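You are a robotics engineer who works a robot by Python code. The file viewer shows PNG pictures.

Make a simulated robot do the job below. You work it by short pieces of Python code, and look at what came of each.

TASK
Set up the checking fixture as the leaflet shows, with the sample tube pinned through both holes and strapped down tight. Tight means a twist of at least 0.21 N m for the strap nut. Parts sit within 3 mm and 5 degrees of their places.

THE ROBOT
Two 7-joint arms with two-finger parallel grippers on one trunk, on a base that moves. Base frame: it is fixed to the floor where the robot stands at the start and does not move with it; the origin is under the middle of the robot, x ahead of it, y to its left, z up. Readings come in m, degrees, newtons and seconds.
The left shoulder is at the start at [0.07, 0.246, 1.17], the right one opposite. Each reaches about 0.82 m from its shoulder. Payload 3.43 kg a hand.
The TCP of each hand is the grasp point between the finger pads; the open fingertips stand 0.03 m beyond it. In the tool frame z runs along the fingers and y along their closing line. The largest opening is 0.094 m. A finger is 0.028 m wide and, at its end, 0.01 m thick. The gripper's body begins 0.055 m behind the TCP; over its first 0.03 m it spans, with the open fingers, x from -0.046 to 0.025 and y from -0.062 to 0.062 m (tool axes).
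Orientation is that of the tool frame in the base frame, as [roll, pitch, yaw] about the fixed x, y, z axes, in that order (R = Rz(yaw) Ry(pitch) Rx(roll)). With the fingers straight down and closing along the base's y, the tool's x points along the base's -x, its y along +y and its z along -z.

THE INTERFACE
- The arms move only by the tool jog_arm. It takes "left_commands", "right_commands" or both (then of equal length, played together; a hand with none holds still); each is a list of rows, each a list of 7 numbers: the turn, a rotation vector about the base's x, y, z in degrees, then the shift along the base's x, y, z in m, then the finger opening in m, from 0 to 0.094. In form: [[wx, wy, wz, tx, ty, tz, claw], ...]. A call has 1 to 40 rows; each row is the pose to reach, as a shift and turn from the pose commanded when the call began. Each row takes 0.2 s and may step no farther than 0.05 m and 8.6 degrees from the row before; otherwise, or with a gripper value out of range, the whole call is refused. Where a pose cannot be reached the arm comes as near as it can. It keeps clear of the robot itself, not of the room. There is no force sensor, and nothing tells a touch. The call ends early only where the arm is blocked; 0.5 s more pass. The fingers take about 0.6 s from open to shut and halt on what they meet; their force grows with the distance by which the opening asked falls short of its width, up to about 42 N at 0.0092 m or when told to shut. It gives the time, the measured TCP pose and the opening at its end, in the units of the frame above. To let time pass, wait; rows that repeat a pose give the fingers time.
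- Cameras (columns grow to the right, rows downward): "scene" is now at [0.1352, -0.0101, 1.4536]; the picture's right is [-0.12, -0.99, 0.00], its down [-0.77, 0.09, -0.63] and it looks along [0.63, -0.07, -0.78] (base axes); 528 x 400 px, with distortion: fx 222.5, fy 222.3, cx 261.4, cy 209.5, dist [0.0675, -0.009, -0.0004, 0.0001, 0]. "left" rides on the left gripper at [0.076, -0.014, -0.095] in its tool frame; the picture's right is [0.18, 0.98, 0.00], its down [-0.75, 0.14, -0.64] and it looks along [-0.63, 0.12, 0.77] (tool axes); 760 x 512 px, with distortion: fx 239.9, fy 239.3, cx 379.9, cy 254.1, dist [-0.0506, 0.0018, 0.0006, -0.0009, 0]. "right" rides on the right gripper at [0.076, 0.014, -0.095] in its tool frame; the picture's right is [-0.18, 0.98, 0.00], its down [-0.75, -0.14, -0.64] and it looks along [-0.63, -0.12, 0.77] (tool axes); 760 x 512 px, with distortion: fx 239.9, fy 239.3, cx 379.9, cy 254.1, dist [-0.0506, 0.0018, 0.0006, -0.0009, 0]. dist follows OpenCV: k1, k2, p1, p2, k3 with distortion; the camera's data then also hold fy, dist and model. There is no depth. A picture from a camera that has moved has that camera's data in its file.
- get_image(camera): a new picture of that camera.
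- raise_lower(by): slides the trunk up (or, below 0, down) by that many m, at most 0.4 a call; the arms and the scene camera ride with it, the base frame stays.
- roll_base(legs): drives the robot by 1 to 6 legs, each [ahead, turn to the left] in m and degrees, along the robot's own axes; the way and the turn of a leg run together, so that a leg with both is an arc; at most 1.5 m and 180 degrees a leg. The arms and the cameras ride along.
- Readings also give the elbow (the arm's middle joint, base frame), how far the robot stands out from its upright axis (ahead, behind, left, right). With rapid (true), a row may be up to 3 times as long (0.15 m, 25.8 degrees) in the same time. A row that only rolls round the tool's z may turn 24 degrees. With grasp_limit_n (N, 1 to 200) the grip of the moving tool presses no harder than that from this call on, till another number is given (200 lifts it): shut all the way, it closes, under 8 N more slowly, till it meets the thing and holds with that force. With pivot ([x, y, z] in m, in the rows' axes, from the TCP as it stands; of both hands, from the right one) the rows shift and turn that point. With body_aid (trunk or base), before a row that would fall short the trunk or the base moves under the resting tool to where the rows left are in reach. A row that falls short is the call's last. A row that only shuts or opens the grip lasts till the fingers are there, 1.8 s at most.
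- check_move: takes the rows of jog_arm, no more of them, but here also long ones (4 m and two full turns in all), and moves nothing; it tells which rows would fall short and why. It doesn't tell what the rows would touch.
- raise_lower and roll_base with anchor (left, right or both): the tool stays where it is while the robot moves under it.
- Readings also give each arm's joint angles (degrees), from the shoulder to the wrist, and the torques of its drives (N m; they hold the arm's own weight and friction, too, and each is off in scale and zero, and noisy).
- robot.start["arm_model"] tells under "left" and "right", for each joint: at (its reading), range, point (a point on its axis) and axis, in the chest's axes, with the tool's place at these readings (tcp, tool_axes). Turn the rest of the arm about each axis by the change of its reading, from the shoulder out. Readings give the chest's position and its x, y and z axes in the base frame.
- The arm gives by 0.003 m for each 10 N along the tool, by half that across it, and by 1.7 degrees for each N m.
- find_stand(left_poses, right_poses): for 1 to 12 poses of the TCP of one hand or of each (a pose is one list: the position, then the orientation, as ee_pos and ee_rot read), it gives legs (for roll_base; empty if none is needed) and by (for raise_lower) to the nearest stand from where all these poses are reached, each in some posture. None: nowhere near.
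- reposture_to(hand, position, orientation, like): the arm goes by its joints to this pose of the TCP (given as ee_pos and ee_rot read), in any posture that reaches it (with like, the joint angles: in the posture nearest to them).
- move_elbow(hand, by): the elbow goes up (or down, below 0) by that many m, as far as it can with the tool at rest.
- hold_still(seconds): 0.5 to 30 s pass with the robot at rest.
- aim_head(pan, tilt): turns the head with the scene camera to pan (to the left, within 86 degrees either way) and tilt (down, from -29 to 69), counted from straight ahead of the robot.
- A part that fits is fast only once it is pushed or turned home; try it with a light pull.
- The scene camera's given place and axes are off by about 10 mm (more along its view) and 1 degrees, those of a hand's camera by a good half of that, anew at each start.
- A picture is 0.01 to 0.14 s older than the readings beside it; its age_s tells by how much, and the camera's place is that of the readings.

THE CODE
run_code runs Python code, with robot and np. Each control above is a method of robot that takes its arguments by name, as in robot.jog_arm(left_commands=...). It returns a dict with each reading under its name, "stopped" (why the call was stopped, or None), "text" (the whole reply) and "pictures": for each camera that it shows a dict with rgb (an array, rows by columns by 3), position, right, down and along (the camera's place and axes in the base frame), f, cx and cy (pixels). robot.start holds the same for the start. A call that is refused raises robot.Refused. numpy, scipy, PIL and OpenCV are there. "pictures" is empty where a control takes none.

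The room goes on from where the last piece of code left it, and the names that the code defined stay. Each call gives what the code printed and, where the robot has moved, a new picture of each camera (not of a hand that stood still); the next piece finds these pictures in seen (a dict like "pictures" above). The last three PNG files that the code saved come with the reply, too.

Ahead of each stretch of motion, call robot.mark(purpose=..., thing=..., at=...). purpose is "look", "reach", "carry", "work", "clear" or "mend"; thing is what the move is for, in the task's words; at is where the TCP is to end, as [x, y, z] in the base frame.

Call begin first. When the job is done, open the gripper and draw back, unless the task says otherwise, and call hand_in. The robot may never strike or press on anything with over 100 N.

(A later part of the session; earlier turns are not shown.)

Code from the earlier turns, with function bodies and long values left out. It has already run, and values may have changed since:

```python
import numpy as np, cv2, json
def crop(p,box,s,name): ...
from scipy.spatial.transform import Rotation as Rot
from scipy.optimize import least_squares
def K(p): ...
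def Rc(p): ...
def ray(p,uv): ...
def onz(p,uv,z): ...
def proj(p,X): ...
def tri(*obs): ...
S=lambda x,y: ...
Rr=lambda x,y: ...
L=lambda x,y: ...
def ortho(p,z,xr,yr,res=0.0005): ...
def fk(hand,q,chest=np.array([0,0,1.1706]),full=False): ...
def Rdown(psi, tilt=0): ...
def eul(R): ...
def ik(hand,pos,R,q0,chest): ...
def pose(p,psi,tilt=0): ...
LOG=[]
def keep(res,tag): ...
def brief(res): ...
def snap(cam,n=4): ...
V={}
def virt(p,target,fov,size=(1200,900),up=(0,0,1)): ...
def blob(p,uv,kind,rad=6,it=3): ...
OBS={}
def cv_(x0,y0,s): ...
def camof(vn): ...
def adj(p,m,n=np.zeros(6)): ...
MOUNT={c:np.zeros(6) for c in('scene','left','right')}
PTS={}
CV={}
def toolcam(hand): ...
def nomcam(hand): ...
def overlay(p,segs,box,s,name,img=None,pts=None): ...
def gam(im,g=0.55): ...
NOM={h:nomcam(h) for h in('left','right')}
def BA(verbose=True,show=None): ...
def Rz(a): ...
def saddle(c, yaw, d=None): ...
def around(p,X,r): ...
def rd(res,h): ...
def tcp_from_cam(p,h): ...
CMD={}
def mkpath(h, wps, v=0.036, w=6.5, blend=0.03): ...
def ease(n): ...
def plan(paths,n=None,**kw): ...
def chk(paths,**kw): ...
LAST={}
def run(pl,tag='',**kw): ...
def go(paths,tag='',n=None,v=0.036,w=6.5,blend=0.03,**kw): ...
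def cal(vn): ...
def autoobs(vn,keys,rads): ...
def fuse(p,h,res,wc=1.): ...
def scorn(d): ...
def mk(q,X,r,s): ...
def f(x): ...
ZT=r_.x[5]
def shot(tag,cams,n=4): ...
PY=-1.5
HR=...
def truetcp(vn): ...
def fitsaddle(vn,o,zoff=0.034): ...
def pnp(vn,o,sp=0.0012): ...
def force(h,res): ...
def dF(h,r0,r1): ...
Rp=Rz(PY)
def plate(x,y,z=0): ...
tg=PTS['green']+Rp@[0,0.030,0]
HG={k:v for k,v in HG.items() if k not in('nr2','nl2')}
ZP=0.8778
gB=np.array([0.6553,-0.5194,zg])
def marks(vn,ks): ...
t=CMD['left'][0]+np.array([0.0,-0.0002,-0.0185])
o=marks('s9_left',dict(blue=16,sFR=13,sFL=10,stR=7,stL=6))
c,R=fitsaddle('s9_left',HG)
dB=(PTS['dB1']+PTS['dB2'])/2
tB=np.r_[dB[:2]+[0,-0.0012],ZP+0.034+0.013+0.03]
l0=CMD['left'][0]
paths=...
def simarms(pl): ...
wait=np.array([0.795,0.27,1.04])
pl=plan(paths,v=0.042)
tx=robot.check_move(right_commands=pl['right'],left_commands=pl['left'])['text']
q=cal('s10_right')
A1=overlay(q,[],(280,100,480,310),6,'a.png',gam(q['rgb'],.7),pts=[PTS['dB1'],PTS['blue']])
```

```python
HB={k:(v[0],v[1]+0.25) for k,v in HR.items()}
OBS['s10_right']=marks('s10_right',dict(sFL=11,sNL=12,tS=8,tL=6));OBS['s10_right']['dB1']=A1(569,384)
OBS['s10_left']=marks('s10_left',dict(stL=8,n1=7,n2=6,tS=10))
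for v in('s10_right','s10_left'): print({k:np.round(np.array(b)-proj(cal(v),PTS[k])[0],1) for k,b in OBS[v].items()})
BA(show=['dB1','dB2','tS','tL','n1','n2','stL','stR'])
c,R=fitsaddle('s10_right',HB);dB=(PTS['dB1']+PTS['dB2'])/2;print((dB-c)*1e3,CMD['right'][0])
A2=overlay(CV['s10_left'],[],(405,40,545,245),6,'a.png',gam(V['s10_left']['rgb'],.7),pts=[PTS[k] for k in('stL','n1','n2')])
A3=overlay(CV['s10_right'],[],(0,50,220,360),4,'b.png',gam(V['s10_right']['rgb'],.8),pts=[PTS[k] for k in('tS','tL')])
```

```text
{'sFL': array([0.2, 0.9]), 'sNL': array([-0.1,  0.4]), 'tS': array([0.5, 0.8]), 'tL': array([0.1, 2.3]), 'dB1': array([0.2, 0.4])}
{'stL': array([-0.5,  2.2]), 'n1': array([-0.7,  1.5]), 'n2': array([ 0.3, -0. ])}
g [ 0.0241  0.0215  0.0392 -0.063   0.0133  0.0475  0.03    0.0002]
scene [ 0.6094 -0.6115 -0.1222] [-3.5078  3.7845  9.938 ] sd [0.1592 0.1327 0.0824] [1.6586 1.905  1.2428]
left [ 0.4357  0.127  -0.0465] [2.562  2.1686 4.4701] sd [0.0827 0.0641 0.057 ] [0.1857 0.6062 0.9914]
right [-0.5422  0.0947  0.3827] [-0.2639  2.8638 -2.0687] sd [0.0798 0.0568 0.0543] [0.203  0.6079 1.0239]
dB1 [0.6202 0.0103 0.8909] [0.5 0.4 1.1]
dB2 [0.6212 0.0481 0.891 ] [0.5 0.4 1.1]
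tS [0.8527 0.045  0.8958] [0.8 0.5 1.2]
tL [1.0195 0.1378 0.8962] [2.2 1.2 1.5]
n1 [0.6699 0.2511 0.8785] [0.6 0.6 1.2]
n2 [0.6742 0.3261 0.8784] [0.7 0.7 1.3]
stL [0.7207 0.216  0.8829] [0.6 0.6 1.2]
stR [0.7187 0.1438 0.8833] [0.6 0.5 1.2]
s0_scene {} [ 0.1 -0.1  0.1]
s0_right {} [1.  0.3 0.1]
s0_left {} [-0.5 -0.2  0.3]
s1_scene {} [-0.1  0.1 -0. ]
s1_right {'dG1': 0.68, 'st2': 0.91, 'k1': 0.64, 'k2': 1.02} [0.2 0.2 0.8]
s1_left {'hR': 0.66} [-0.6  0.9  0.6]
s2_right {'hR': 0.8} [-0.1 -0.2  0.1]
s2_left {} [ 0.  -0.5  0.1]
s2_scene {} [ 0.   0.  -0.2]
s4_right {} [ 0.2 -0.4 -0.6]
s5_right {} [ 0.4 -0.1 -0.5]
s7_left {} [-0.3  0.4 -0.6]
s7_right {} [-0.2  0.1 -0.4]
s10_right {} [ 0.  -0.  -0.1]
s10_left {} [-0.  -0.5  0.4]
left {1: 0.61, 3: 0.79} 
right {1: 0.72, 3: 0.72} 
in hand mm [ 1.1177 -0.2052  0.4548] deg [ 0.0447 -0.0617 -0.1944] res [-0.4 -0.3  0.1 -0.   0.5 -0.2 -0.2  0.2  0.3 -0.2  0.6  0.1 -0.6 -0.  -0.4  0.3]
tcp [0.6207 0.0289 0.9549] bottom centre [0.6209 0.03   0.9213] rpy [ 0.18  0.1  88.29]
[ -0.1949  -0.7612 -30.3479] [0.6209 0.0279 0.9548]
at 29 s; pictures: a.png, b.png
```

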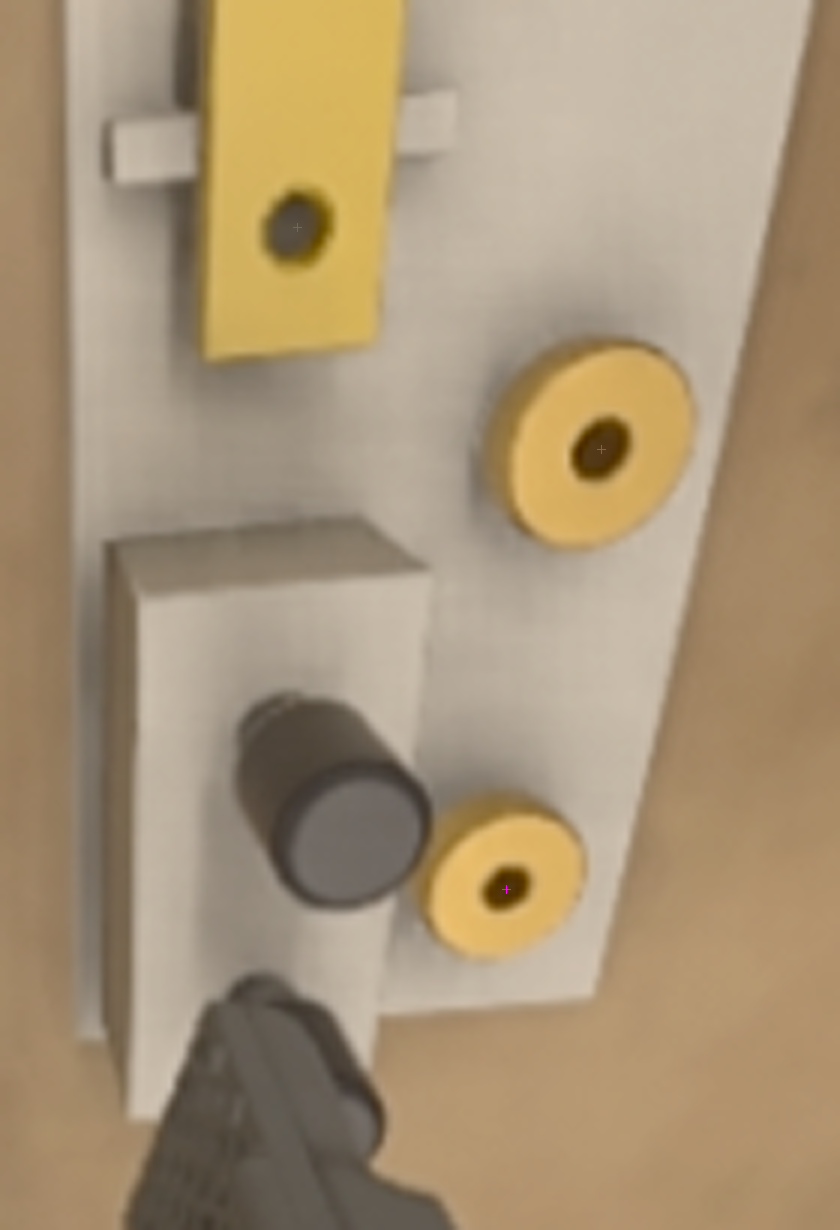

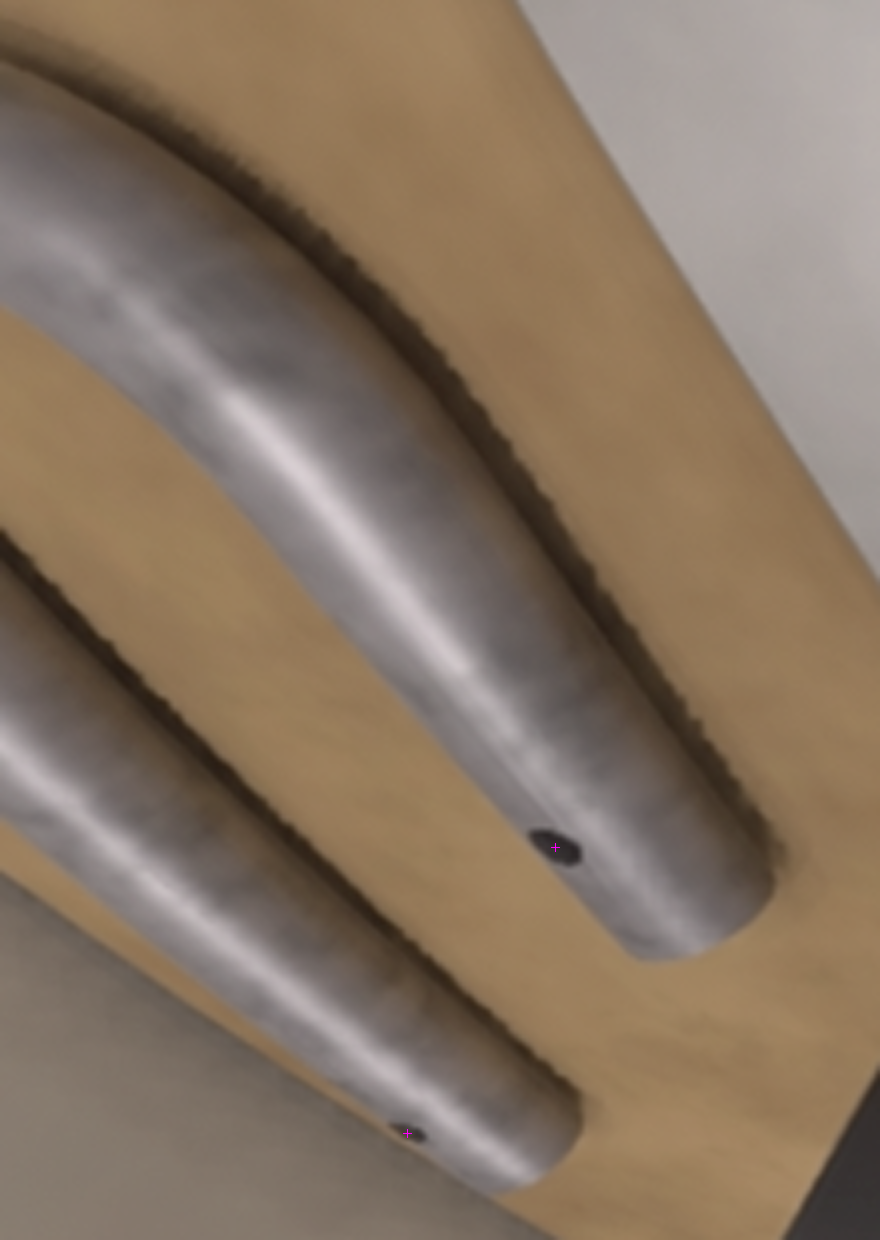

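```python
t=CMD['right'][0]+np.array([-0.0002,-0.0008,0]);Rr_=Rdown(90+PY+0.15)
p1=plan({'right':[(t+[0,0,-0.027],Rr_,0)]},v=0.016)['right'];e=p1[-1]
rows=p1+[e[:5]+[-z,0.] for z in(0.031,0.035,0.039,0.043,0.046)]
res=run({'right':rows},'seat_b');shot('s11',['right'])
o=marks('s11_right',dict(sFL=14,sNL=15,tS=9,tL=6));pnp('s11_right',o)
c,R=fitsaddle('s11_right',HB);print((dB-c)*1e3);print('force',dF('right',LOG[-2][1],LOG[-1][1]))
q=CV['s11_right'];overlay(q,saddle(c,R),(290,150,450,310),7,'a.png',gam(q['rgb'],.6))
```

```text
right cmd [0.6207 0.0271 0.9088] err mm [-0.2  2.2  2.7] rot err [-0.1   0.1  -0.05] grip 0.0349
   q [108.5, -5.0, 62.5, 90.0, -48.5, -73.5, 17.3] tau [13.64, 3.25, 5.45, -3.96, -0.44, -0.43, 0.08]
t 30.6 stopped None chest [0.2237, -0.0744, 1.1698]
pnp res {'sFL': 0.3, 'sNL': 0.1, 'tS': 0.2, 'tL': 0.0} shift [-0.2 -0.1  0.5] [ 0.01 -0.04 -0.07]
in hand mm [ 1.1177 -0.2052  0.4548] deg [ 0.0447 -0.0617 -0.1944] res [-0.4 -0.3  0.1 -0.   0.5 -0.2 -0.2  0.2  0.3 -0.2  0.6  0.1 -0.6 -0.  -0.4  0.3]
tcp [0.6209 0.0286 0.911 ] bottom centre [0.6211 0.0297 0.8775] rpy [ 0.11 -0.   88.31]
[-0.3672 -0.5276 13.4573]
force [ 1.5146 -2.7416 -3.8525]
at 31 s; pictures: scene, right, a.png
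```

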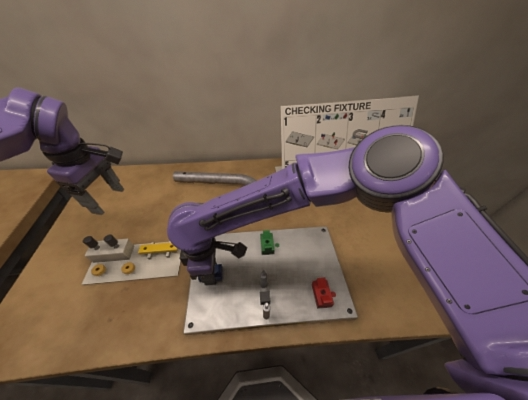

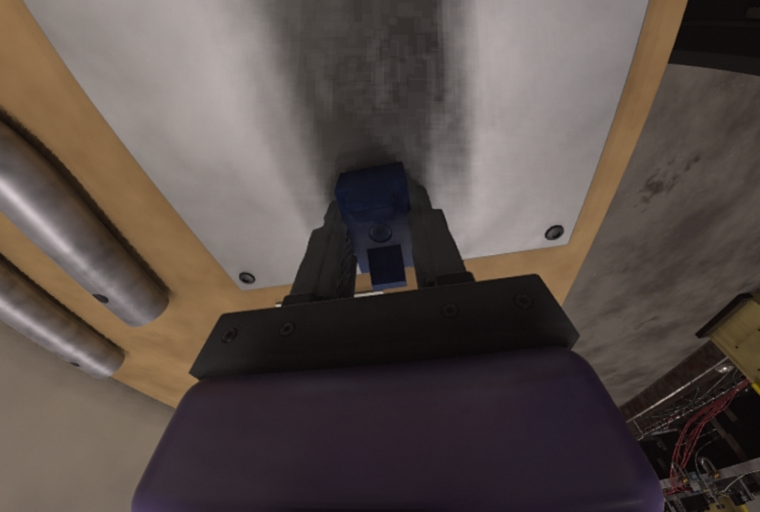

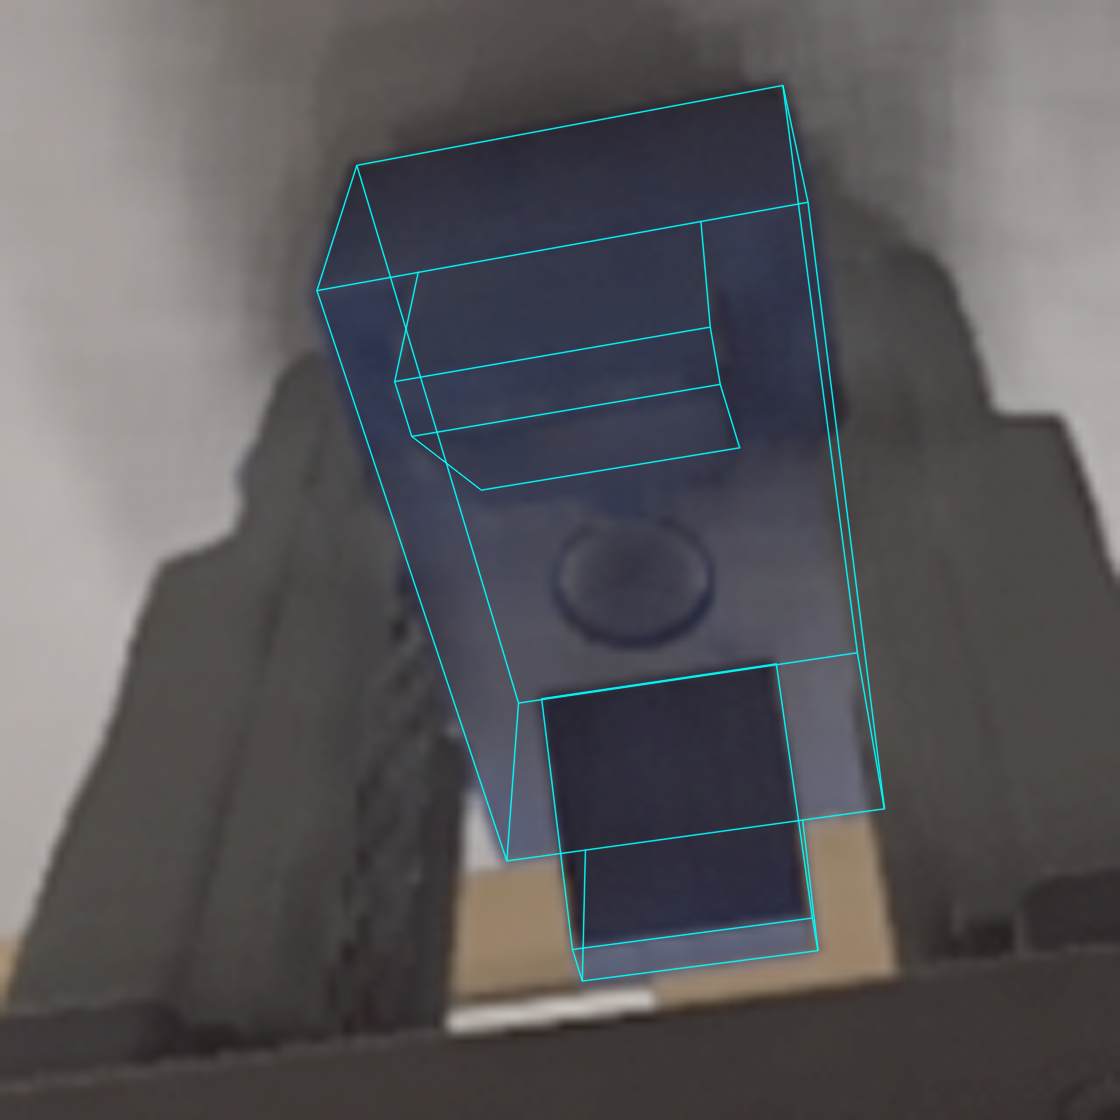

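```python
robot.mark(purpose='clear',thing='blue saddle',at=[float(x) for x in CMD['right'][0]+[0,0,0.002]])
res=run({'right':[[0,0,0,0,0,0.002,0.052]]},'open_b')
TR=0.019
def tubeline(n=40):
    # tube frame: origin on the axis under the short leg's hole, plate axes
    a=np.linspace(0,np.pi,n)
    return np.r_[np.c_[np.zeros(12),np.linspace(-0.04,0.08,12)][:-1],np.c_[-0.075+0.075*np.cos(a),0.08+0.075*np.sin(a)],np.c_[np.full(20,-0.15),np.linspace(0.08,-0.16,20)][1:]]
TL=np.c_[tubeline(),np.zeros(len(tubeline()))]
def circ(c,r,n=(0,0,1),k=33):
    n=np.array(n,float);n/=np.linalg.norm(n);a=np.cross(n,[0.3,0.9,0.1]);a/=np.linalg.norm(a);b=np.cross(n,a);t=np.linspace(0,2*np.pi,k)[:,None]
    return np.array(c)+r*(a*np.cos(t)+b*np.sin(t))
def tube(q,c,R):
    X=TL@R.T+c;T_=np.gradient(X,axis=0);T_/=np.linalg.norm(T_,axis=1)[:,None]
    D=X-q['position'];D-=T_*(D*T_).sum(1)[:,None];d=np.linalg.norm(D,axis=1)[:,None];D/=d;N=np.cross(T_,D);s_=TR/d;cs_=np.sqrt(1-s_**2)
    return [X+TR*(N*cs_-D*s_),X+TR*(-N*cs_-D*s_),circ(X[0],TR,T_[0]),circ(X[-1],TR,T_[-1]),circ(c+R@[0,0,TR],0.005,R[:,2]),circ(c+R@[-0.15,-0.12,TR],0.005,R[:,2])]
d=PTS['tL']-PTS['tS'];TY=np.degrees(np.arctan2(d[1],d[0])-np.arctan2(-0.12,-0.15));print(TY,np.linalg.norm(d))
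TC=np.r_[PTS['tS'][:2],ZT+TR]
q=CV['s2_scene'];overlay(q,tube(q,TC,Rz(TY)),(160,160,280,230),10,'a.png')
q=CV['s10_right'];overlay(q,tube(q,TC,Rz(TY)),(0,50,220,360),3.5,'b.png')
def Rlean(psi,roll): return Rot.from_euler('z',psi,degrees=True).as_matrix()@Rot.from_euler('x',roll,degrees=True).as_matrix()@np.diag([-1.,1,-1])
def camat(h,p,R):
    n=adj(NOM[h],MOUNT[h]);q=dict(n);q['position']=p+R@n['position'];q['right'],q['down'],q['along']=(R@Rc(n)).T;return q
for p,R in[((0.62,-0.47,1.05),Rlean(10,25)),((0.60,-0.47,1.05),Rlean(25,25))]:
    print(np.round(proj(camat('right',np.array(p),R),[plate(40,57,62),plate(190,177,62),plate(4,197,80),plate(76,197,80),plate(115,331,62)])))
```

```text
right cmd [0.6207 0.0271 0.9108] err mm [1.2 1.3 0.2] rot err [-0.1   0.1  -0.05] grip 0.0522
   q [108.6, -4.8, 62.4, 90.3, -48.6, -73.4, 17.3] tau [14.32, 3.35, 6.78, -2.87, -0.13, 0.17, 0.03]
t 32.1 stopped None chest [0.224, -0.0746, 1.1698]
170.4549549779063 0.19082472327837374
[[533.  68.]
 [552. 190.]
 [633.  41.]
 [607. 109.]
 [625. 135.]]
[[518. 149.]
 [517. 252.]
 [597. 145.]
 [569. 194.]
 [580. 217.]]
at 32 s; pictures: scene, right, a.png, b.png
```

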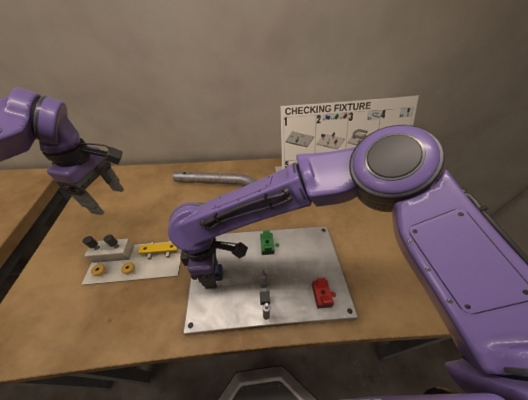

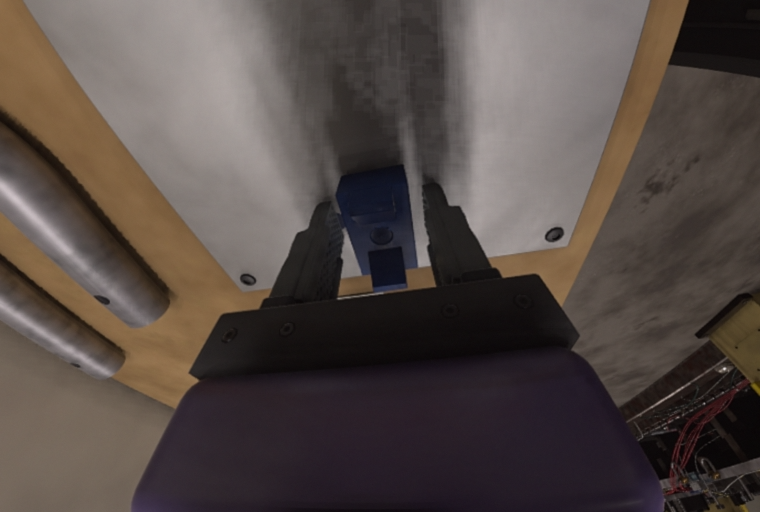

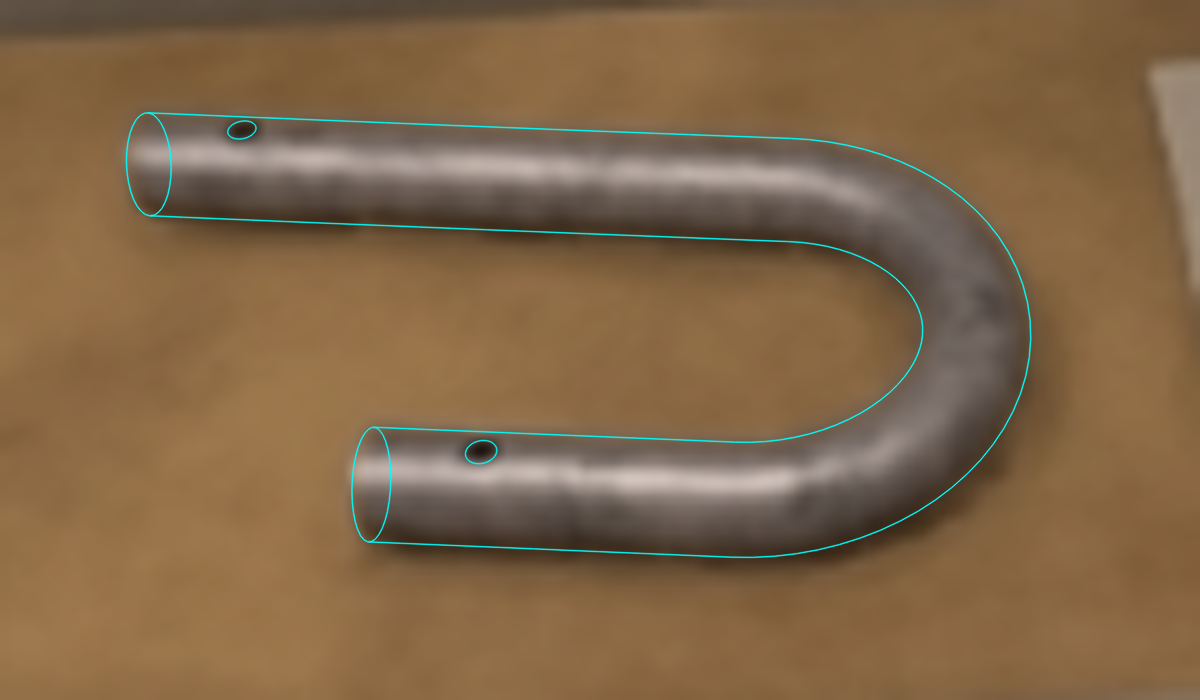

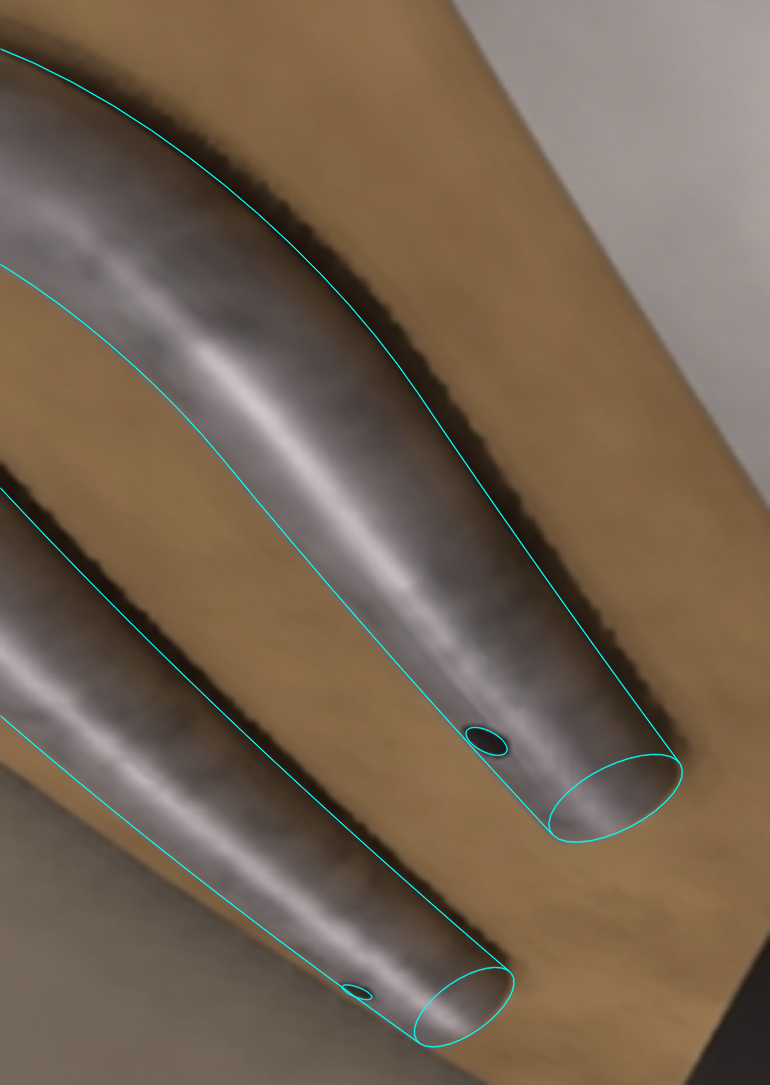

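```python
gT=TC+Rz(TY)@[0,0.039,0.015];psiT=TY-90;print(gT,psiT)
r0=CMD['right'][0];park=np.array([0.61,-0.48,1.05])
paths={'right':[(r0+[0,0,0.09],Rdown(88.5),0.056),(np.array([0.62,-0.10,1.04]),Rdown(75),0.056),(park,Rlean(18,25),0.056)],
       'left':[(gT+[0,0.02,0.11],Rdown(psiT),0.07),(gT+[0,0,0.06],Rdown(psiT),0.07),(gT,Rdown(psiT),0.066)]}
pl=plan(paths,v=0.04);simarms(pl);tx=robot.check_move(right_commands=pl['right'],left_commands=pl['left'])['text'];print(len(pl['left']),tx)
```

```text
[0.8463 0.0065 0.8917] 80.45495497790631
min centre distance [0.21 0.2  0.2  0.2  0.22 0.23 0.25 0.26 0.28 0.29 0.31 0.33 0.35 0.38 0.42 0.44 0.46] {'right': array([ 151.,   95.,   40.,  108.,  -20., -128.,   48.]), 'left': array([ 94.,   9.,  63.,  54.,  84.,  85., -84.])}
17 every row is in reach
at 32 s; pictures: scene
```

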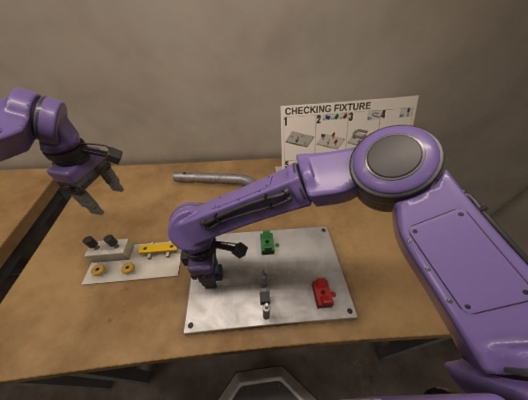

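```python
robot.mark(purpose='reach',thing='sample tube',at=[float(x) for x in gT])
res=run(pl,'at_tube');shot('s12',['left','right','scene']);print(res['left_elbow'],res['right_elbow'])
q=cal('s12_left');overlay(q,tube(q,TC,Rz(TY)),(0,0,760,400),1.8,'a.png',gam(q['rgb'],.8))
```

```text
right cmd [ 0.61 -0.48  1.05] err mm [ 0.6  1.2 -0.7] rot err [-0.25 -0.19 -0.1 ] grip 0.0564
   q [149.4, 95.0, 41.9, 108.0, -20.0, -127.5, 47.9] tau [7.0, -10.47, 8.12, -0.31, 0.27, 0.43, 0.01]
left cmd [0.8463 0.0065 0.8917] err mm [-0.8  1.1 -0.9] rot err [0.31 0.05 0.05] grip 0.0663
   q [94.1, 9.2, 63.3, 53.7, 84.4, 85.6, -84.0] tau [19.38, -0.29, 6.31, -2.06, 0.0, -0.13, 0.04]
t 36.7 stopped None chest [0.2233, -0.0755, 1.1702]
[0.5844, 0.1911, 1.1765] [0.3084, -0.6098, 1.1521]
at 37 s; pictures: scene, right, left, a.png
```

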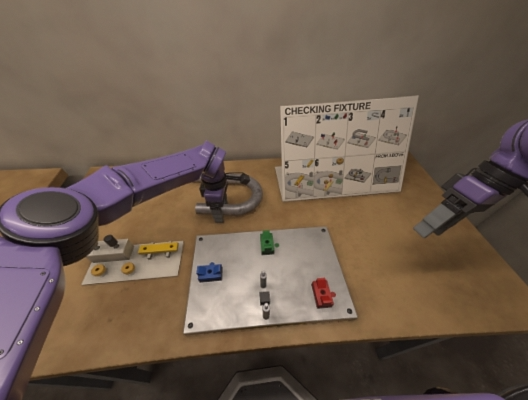

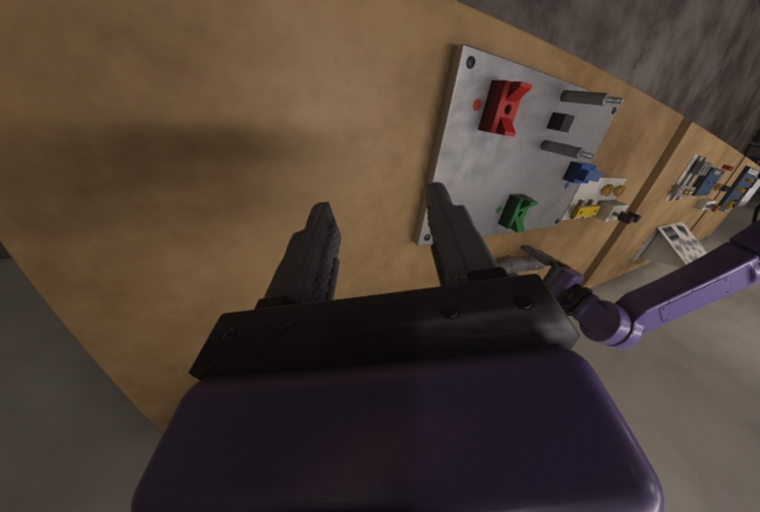

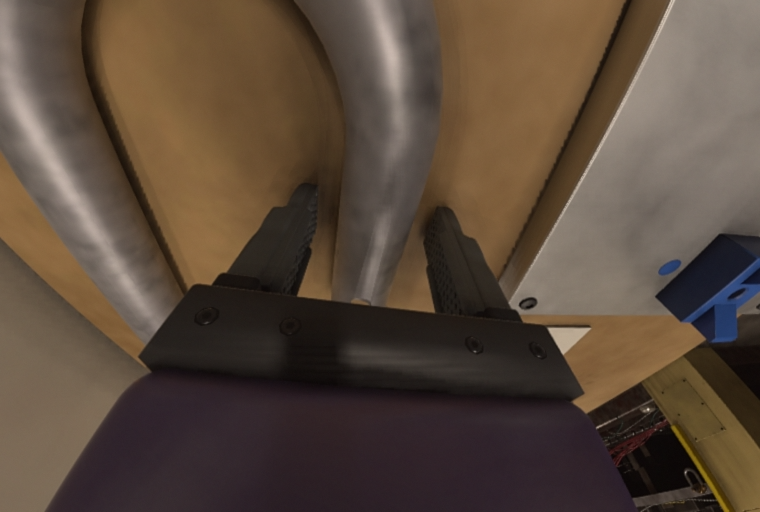

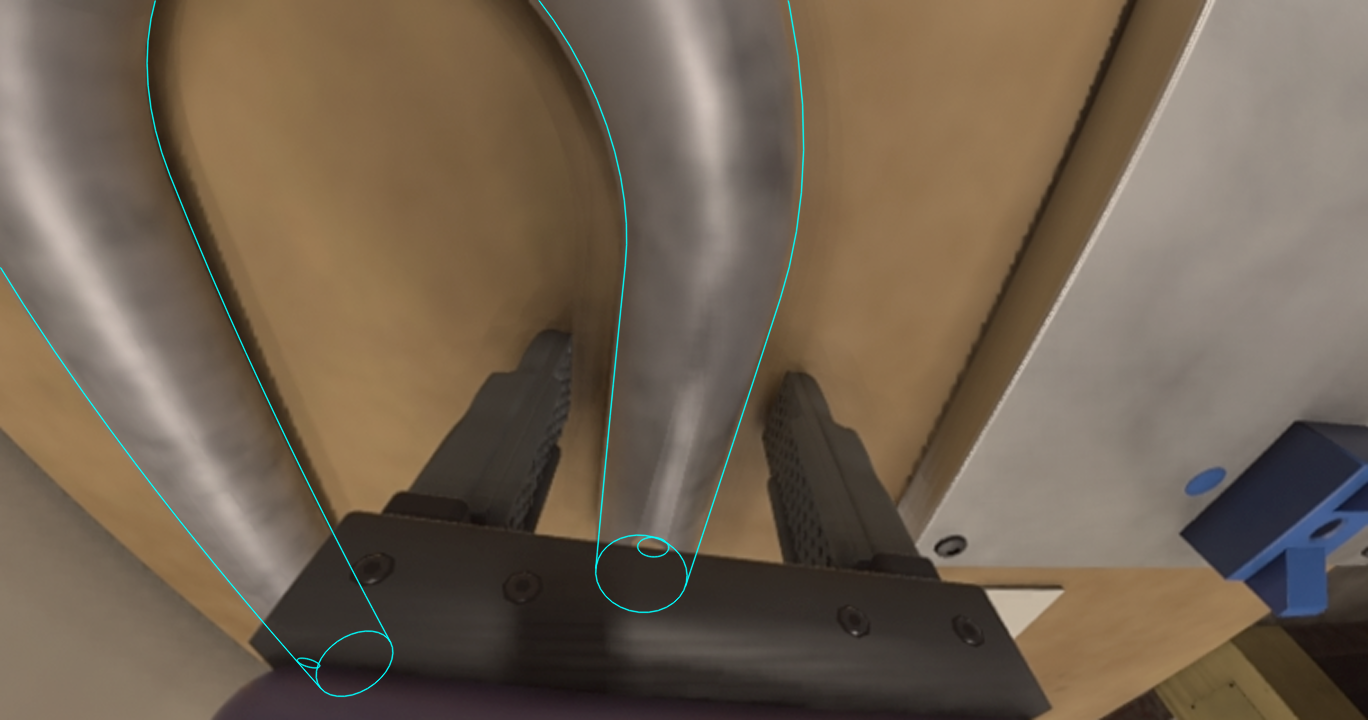

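```python
res0=LAST['res']
robot.mark(purpose='carry',thing='sample tube',at=[float(x) for x in plate(189.6,216,58)])
rows=[[0,0,0,0,0,0,0.]]+[[0,0,0,0,0,z,0.] for z in(0.004,0.014,0.03,0.045,0.055)]
res=run({'left':rows},'lift_tube');shot('s13',['left','scene'])
print('force',dF('left',res0,res))
def tubeinhand(vn):
    q=cal(vn);t,Rt=V[vn]['tcp'],V[vn]['Rt'];R=Rt@Rdown(psiT).T@Rz(TY);return t-R@[0,0.039,0.015],R
c,R=tubeinhand('s13_left')
q=cal('s13_left');overlay(q,tube(q,c,R),(0,0,760,400),1.8,'a.png',gam(q['rgb'],.8))
q=cal('s13_scene');overlay(q,tube(q,c,R),(150,135,280,230),9,'b.png')
```

```text
left cmd [0.8463 0.0065 0.9467] err mm [ 0.2  2.7 -0.2] rot err [0.89 1.07 0.15] grip 0.0362
   q [100.0, 9.8, 63.4, 55.2, 85.3, 92.3, -86.8] tau [24.17, -0.09, 8.84, -3.93, -0.02, -0.57, 0.0]
t 38.6 stopped None chest [0.2239, -0.0759, 1.1694]
force [ 2.4992 -1.557   7.9793]
at 39 s; pictures: scene, left, a.png, b.png
```

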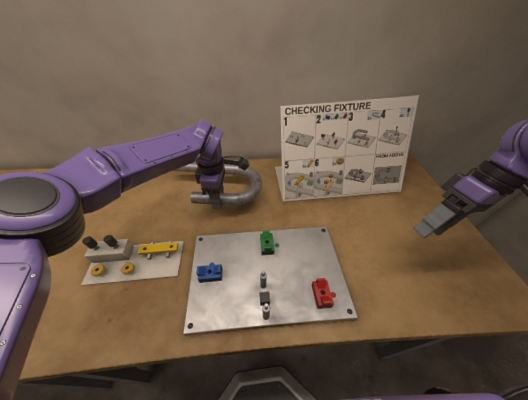

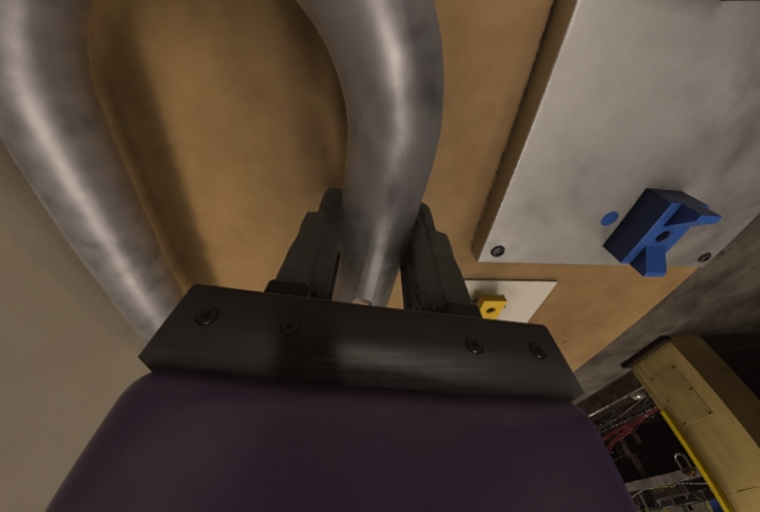

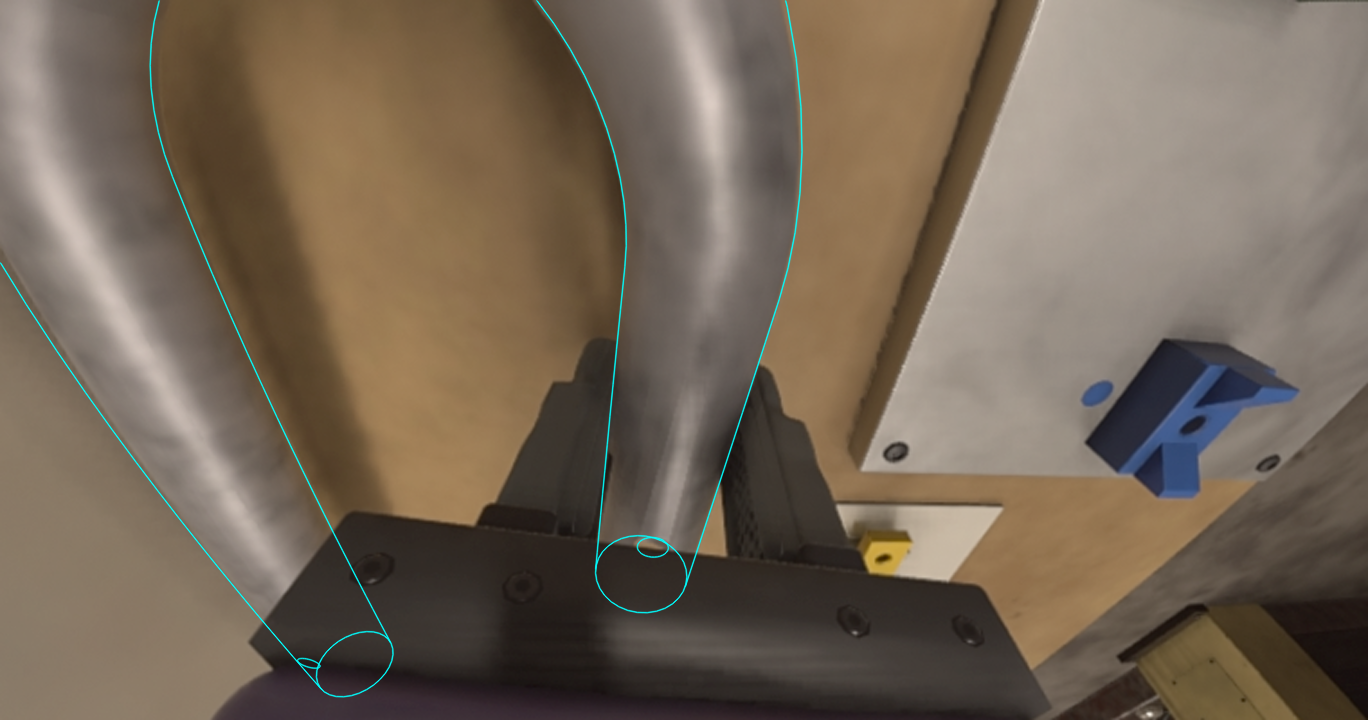

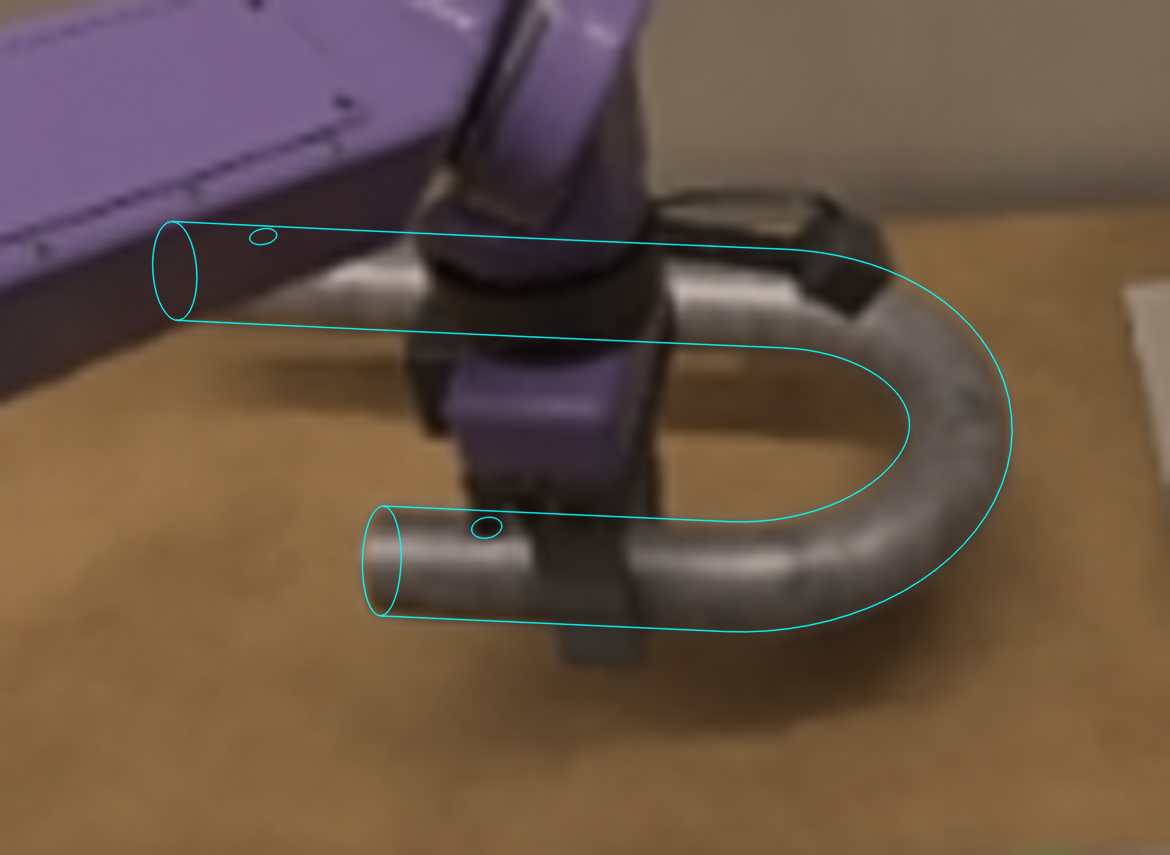

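```python
from scipy.ndimage import map_coordinates,gaussian_filter
def edgefit(qs,c,R,masks,feat,it=4,rng=7,prior=(0.002,3)):
    x=np.zeros(6);piv=c+R@[0,0.039,0]
    def pose_(x):
        dR=Rot.from_rotvec(R@x[3:]).as_matrix();return piv+dR@(c-piv)+R@x[:3],dR@R
    for _ in range(it):
        c1,R1=pose_(x);E=[]
        for qi,(q,mask) in enumerate(zip(qs,masks)):
            im=gaussian_filter(feat(q['rgb'].astype(float)),0.8);sg=tube(q,c1,R1)[:2];mid=proj(q,TL@R1.T+c1)
            for si,s_ in enumerate(sg):
                uv=proj(q,s_);t=np.gradient(uv,axis=0);n=np.c_[-t[:,1],t[:,0]];n/=np.linalg.norm(n,axis=1)[:,None];n*=np.sign(((uv-mid)*n).sum(1))[:,None]
                for i in range(1,len(uv)-1):
                    if not mask(*uv[i]): continue
                    d=np.arange(-rng,rng+.01,.25);pp=uv[i]+d[:,None]*n[i];v=map_coordinates(im,[pp[:,1],pp[:,0]],order=1);g=np.gradient(v);j=g.argmax()
                    if 0<j<len(d)-1: E.append((qi,si,i,pp[j],n[i]))
        def f(x):
            c1,R1=pose_(x);U=[[proj(q,s_) for s_ in tube(q,c1,R1)[:2]] for q in qs]
            return np.r_[[(U[qi][si][i]-p)@n/0.7 for qi,si,i,p,n in E],x[:3]/prior[0],x[3:]/np.radians(prior[1])]
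        r=least_squares(f,x,x_scale=1e-3,loss='cauchy');x=r.x;rng=max(3,rng-1.5)
    print(len(E),'mm',x[:3]*1e3,'deg',np.degrees(x[3:]),'mad',np.median(np.abs(r.fun[:-6]))*.7)
    return pose_(x)
brown=lambda im:(im[...,0]-im[...,2])/(im.sum(2)+20)
mL=lambda u,v:(3<u<757 and 3<v<290 and not(260<u<470 and v>178) and not(u>175 and v>275))
q=cal('s13_left');c2,R2_=edgefit([q],c,R,[mL],brown)
print(eul(R2_));overlay(q,tube(q,c2,R2_),(0,0,760,400),1.8,'a.png',gam(q['rgb'],.8))
tT=plate(189.6,176.8+39,0);tT[2]=1.025
l0=CMD['left'][0]
wps=[(np.r_[l0[:2],1.015],Rdown(psiT+3),0),(np.array([0.80,-0.02,1.04]),Rdown(125),0),(np.array([0.74,-0.06,1.04]),Rdown(190),0),(tT+[0,0,0.012],Rdown(255),0),(tT,Rot.from_euler('y',2.3,degrees=True).as_matrix()@Rdown(270+PY),0)]
pl=plan({'left':wps},v=0.025,w=7.2,blend=0.03);simarms(pl);print(len(pl['left']),robot.check_move(left_commands=pl['left'])['text'])
```

```text
38 mm [ 0.1874 -0.6193 -0.2073] deg [-0.8027 -0.4394  0.2597] mad 0.18923929004513507
[np.float64(-1.2817692274884807), np.float64(-1.2294876241279744), np.float64(170.81736219986496)]
min centre distance [] {'left': array([109.,  15.,  75.,  90.,  81.,  98., 129.])}
31 left hand would fall short: row 30, 31 (row 30: joint 7 at its end (1 is at the shoulder); short by 0.001 m and 60.0 degrees; another posture of the arm reaches the last pose; with body_aid the robot looks for a place from which the rows are in reach)
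at 39 s; pictures: scene, a.png
```

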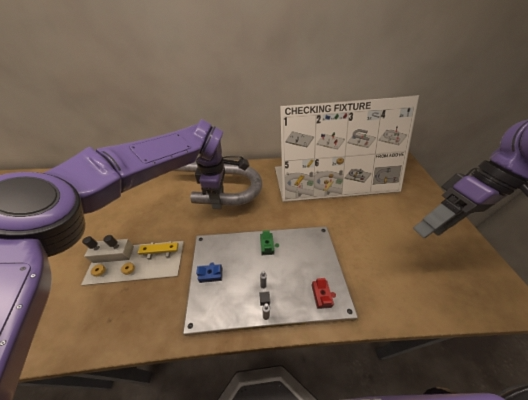

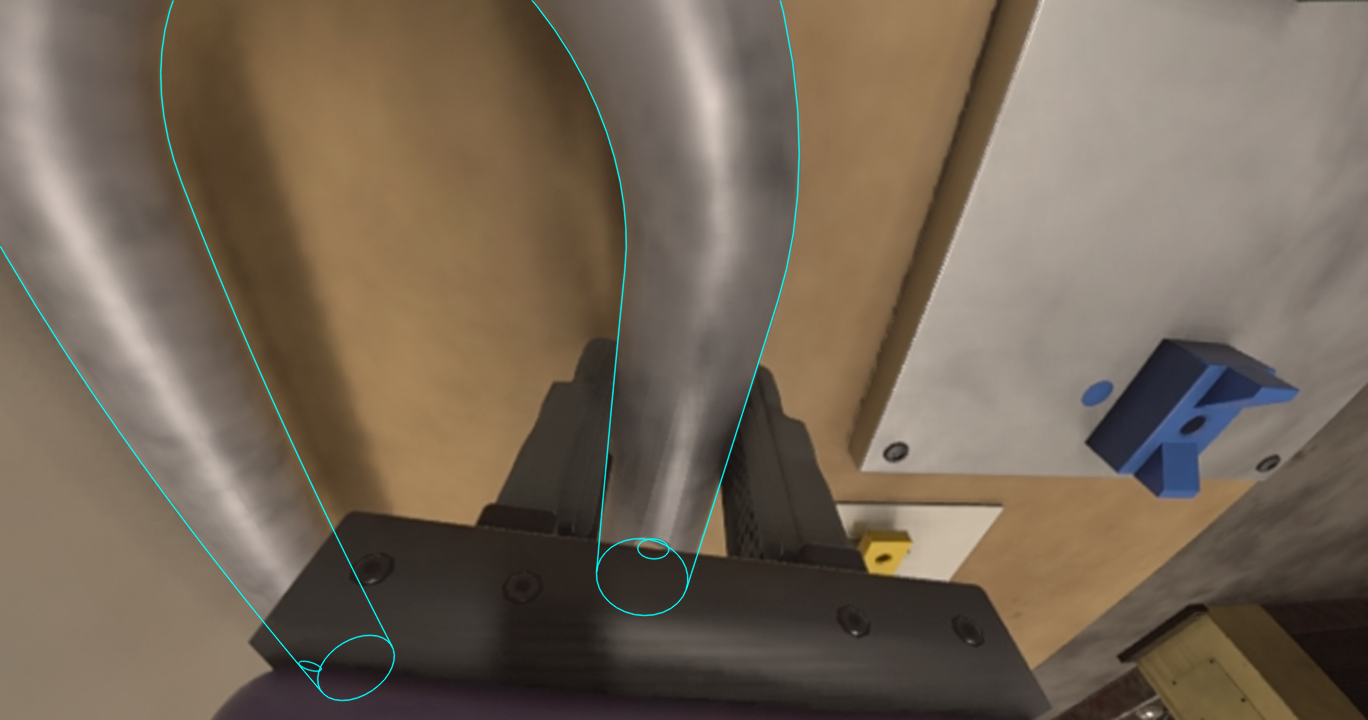

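```python
_plan=plan
def plan(paths,n=None,**kw):
    out=_plan(paths,n,**kw)
    for h,rows in out.items():
        prev=np.zeros(3)
        for r in rows:
            v=np.array(r[:3]);a=np.linalg.norm(v)
            if a>1e-6:
                alt=v*(1-360/a)
                if np.linalg.norm(alt-prev)<np.linalg.norm(v-prev): v=alt
            r[:3]=[float(x) for x in v];prev=v
    return out
RT=Rot.from_rotvec(np.radians([1.0,1.4,0])).as_matrix()@Rdown(270+PY-0.3)
wps[-1]=(tT,RT,0)
pl=plan({'left':wps},v=0.025,w=7.2,blend=0.03);print(len(pl['left']),robot.check_move(left_commands=pl['left'])['text']);print(np.round(pl['left'],3)[::3])
```

```text
31 every row is in reach
[[  0.      0.      0.425   0.      0.      0.01    0.   ]
 [  0.      0.      6.697  -0.004  -0.002   0.066   0.   ]
 [  0.      0.     26.472  -0.026  -0.015   0.082   0.   ]
 [ -0.      0.     47.341  -0.049  -0.028   0.093   0.   ]
 [ -0.      0.     68.209  -0.068  -0.041   0.093   0.   ]
 [ -0.      0.     89.078  -0.087  -0.054   0.093   0.   ]
 [  0.     -0.    109.947  -0.106  -0.066   0.093   0.   ]
 [  0.     -0.    130.815  -0.122  -0.076   0.092   0.   ]
 [  0.     -0.    151.684  -0.137  -0.085   0.091   0.   ]
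 [  0.229  -0.188 172.54   -0.151  -0.094   0.089   0.   ]
 [  2.183  -1.794 187.723  -0.153  -0.095   0.078   0.   ]]
at 39 s; pictures: scene
```

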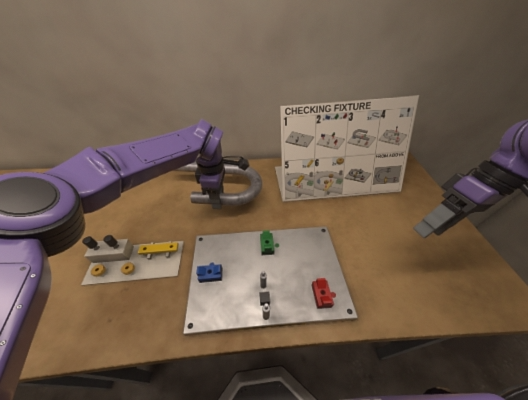

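```python
res=run(pl,'carry_tube');shot('s14',['left','right','scene'])
Rrel=V['s13_left']['Rt'].T@R2_;crel=V['s13_left']['Rt'].T@(c2-V['s13_left']['tcp'])
def tubenow(vn):
    t,Rt=(truetcp(vn) if vn in CV else (V[vn]['tcp'],V[vn]['Rt']));return t+Rt@crel,Rt@Rrel
c,R=tubenow('s14_left');print(c,eul(R),plate(189.6,176.8))
q=cal('s14_left');overlay(q,tube(q,c,R),(0,0,760,400),1.8,'a.png',gam(q['rgb'],.8))
q=cal('s14_right');overlay(q,tube(q,c,R),(440,30,720,300),4,'b.png',gam(q['rgb'],.8))
q=cal('s14_scene');overlay(q,tube(q,c,R),(160,190,380,340),6,'c.png')
```

```text
left cmd [ 0.6928 -0.0885  1.025 ] err mm [-5.4  2.8 -3.3] rot err [ 0.07  0.47 -1.38] grip 0.0366
   q [109.1, 14.5, 75.5, 90.8, 79.7, 99.1, 128.5] tau [19.87, 3.64, 11.64, -6.23, -1.74, -1.61, 0.72]
t 45.2 stopped None chest [0.2229, -0.074, 1.1705]
[ 0.6874 -0.1257  1.008 ] [np.float64(0.22728411267825782), np.float64(1.2768429544133713), np.float64(-2.485565664548905)] [ 0.6918 -0.1275  0.8778]
at 45 s; pictures: scene, left, a.png, b.png, c.png
```

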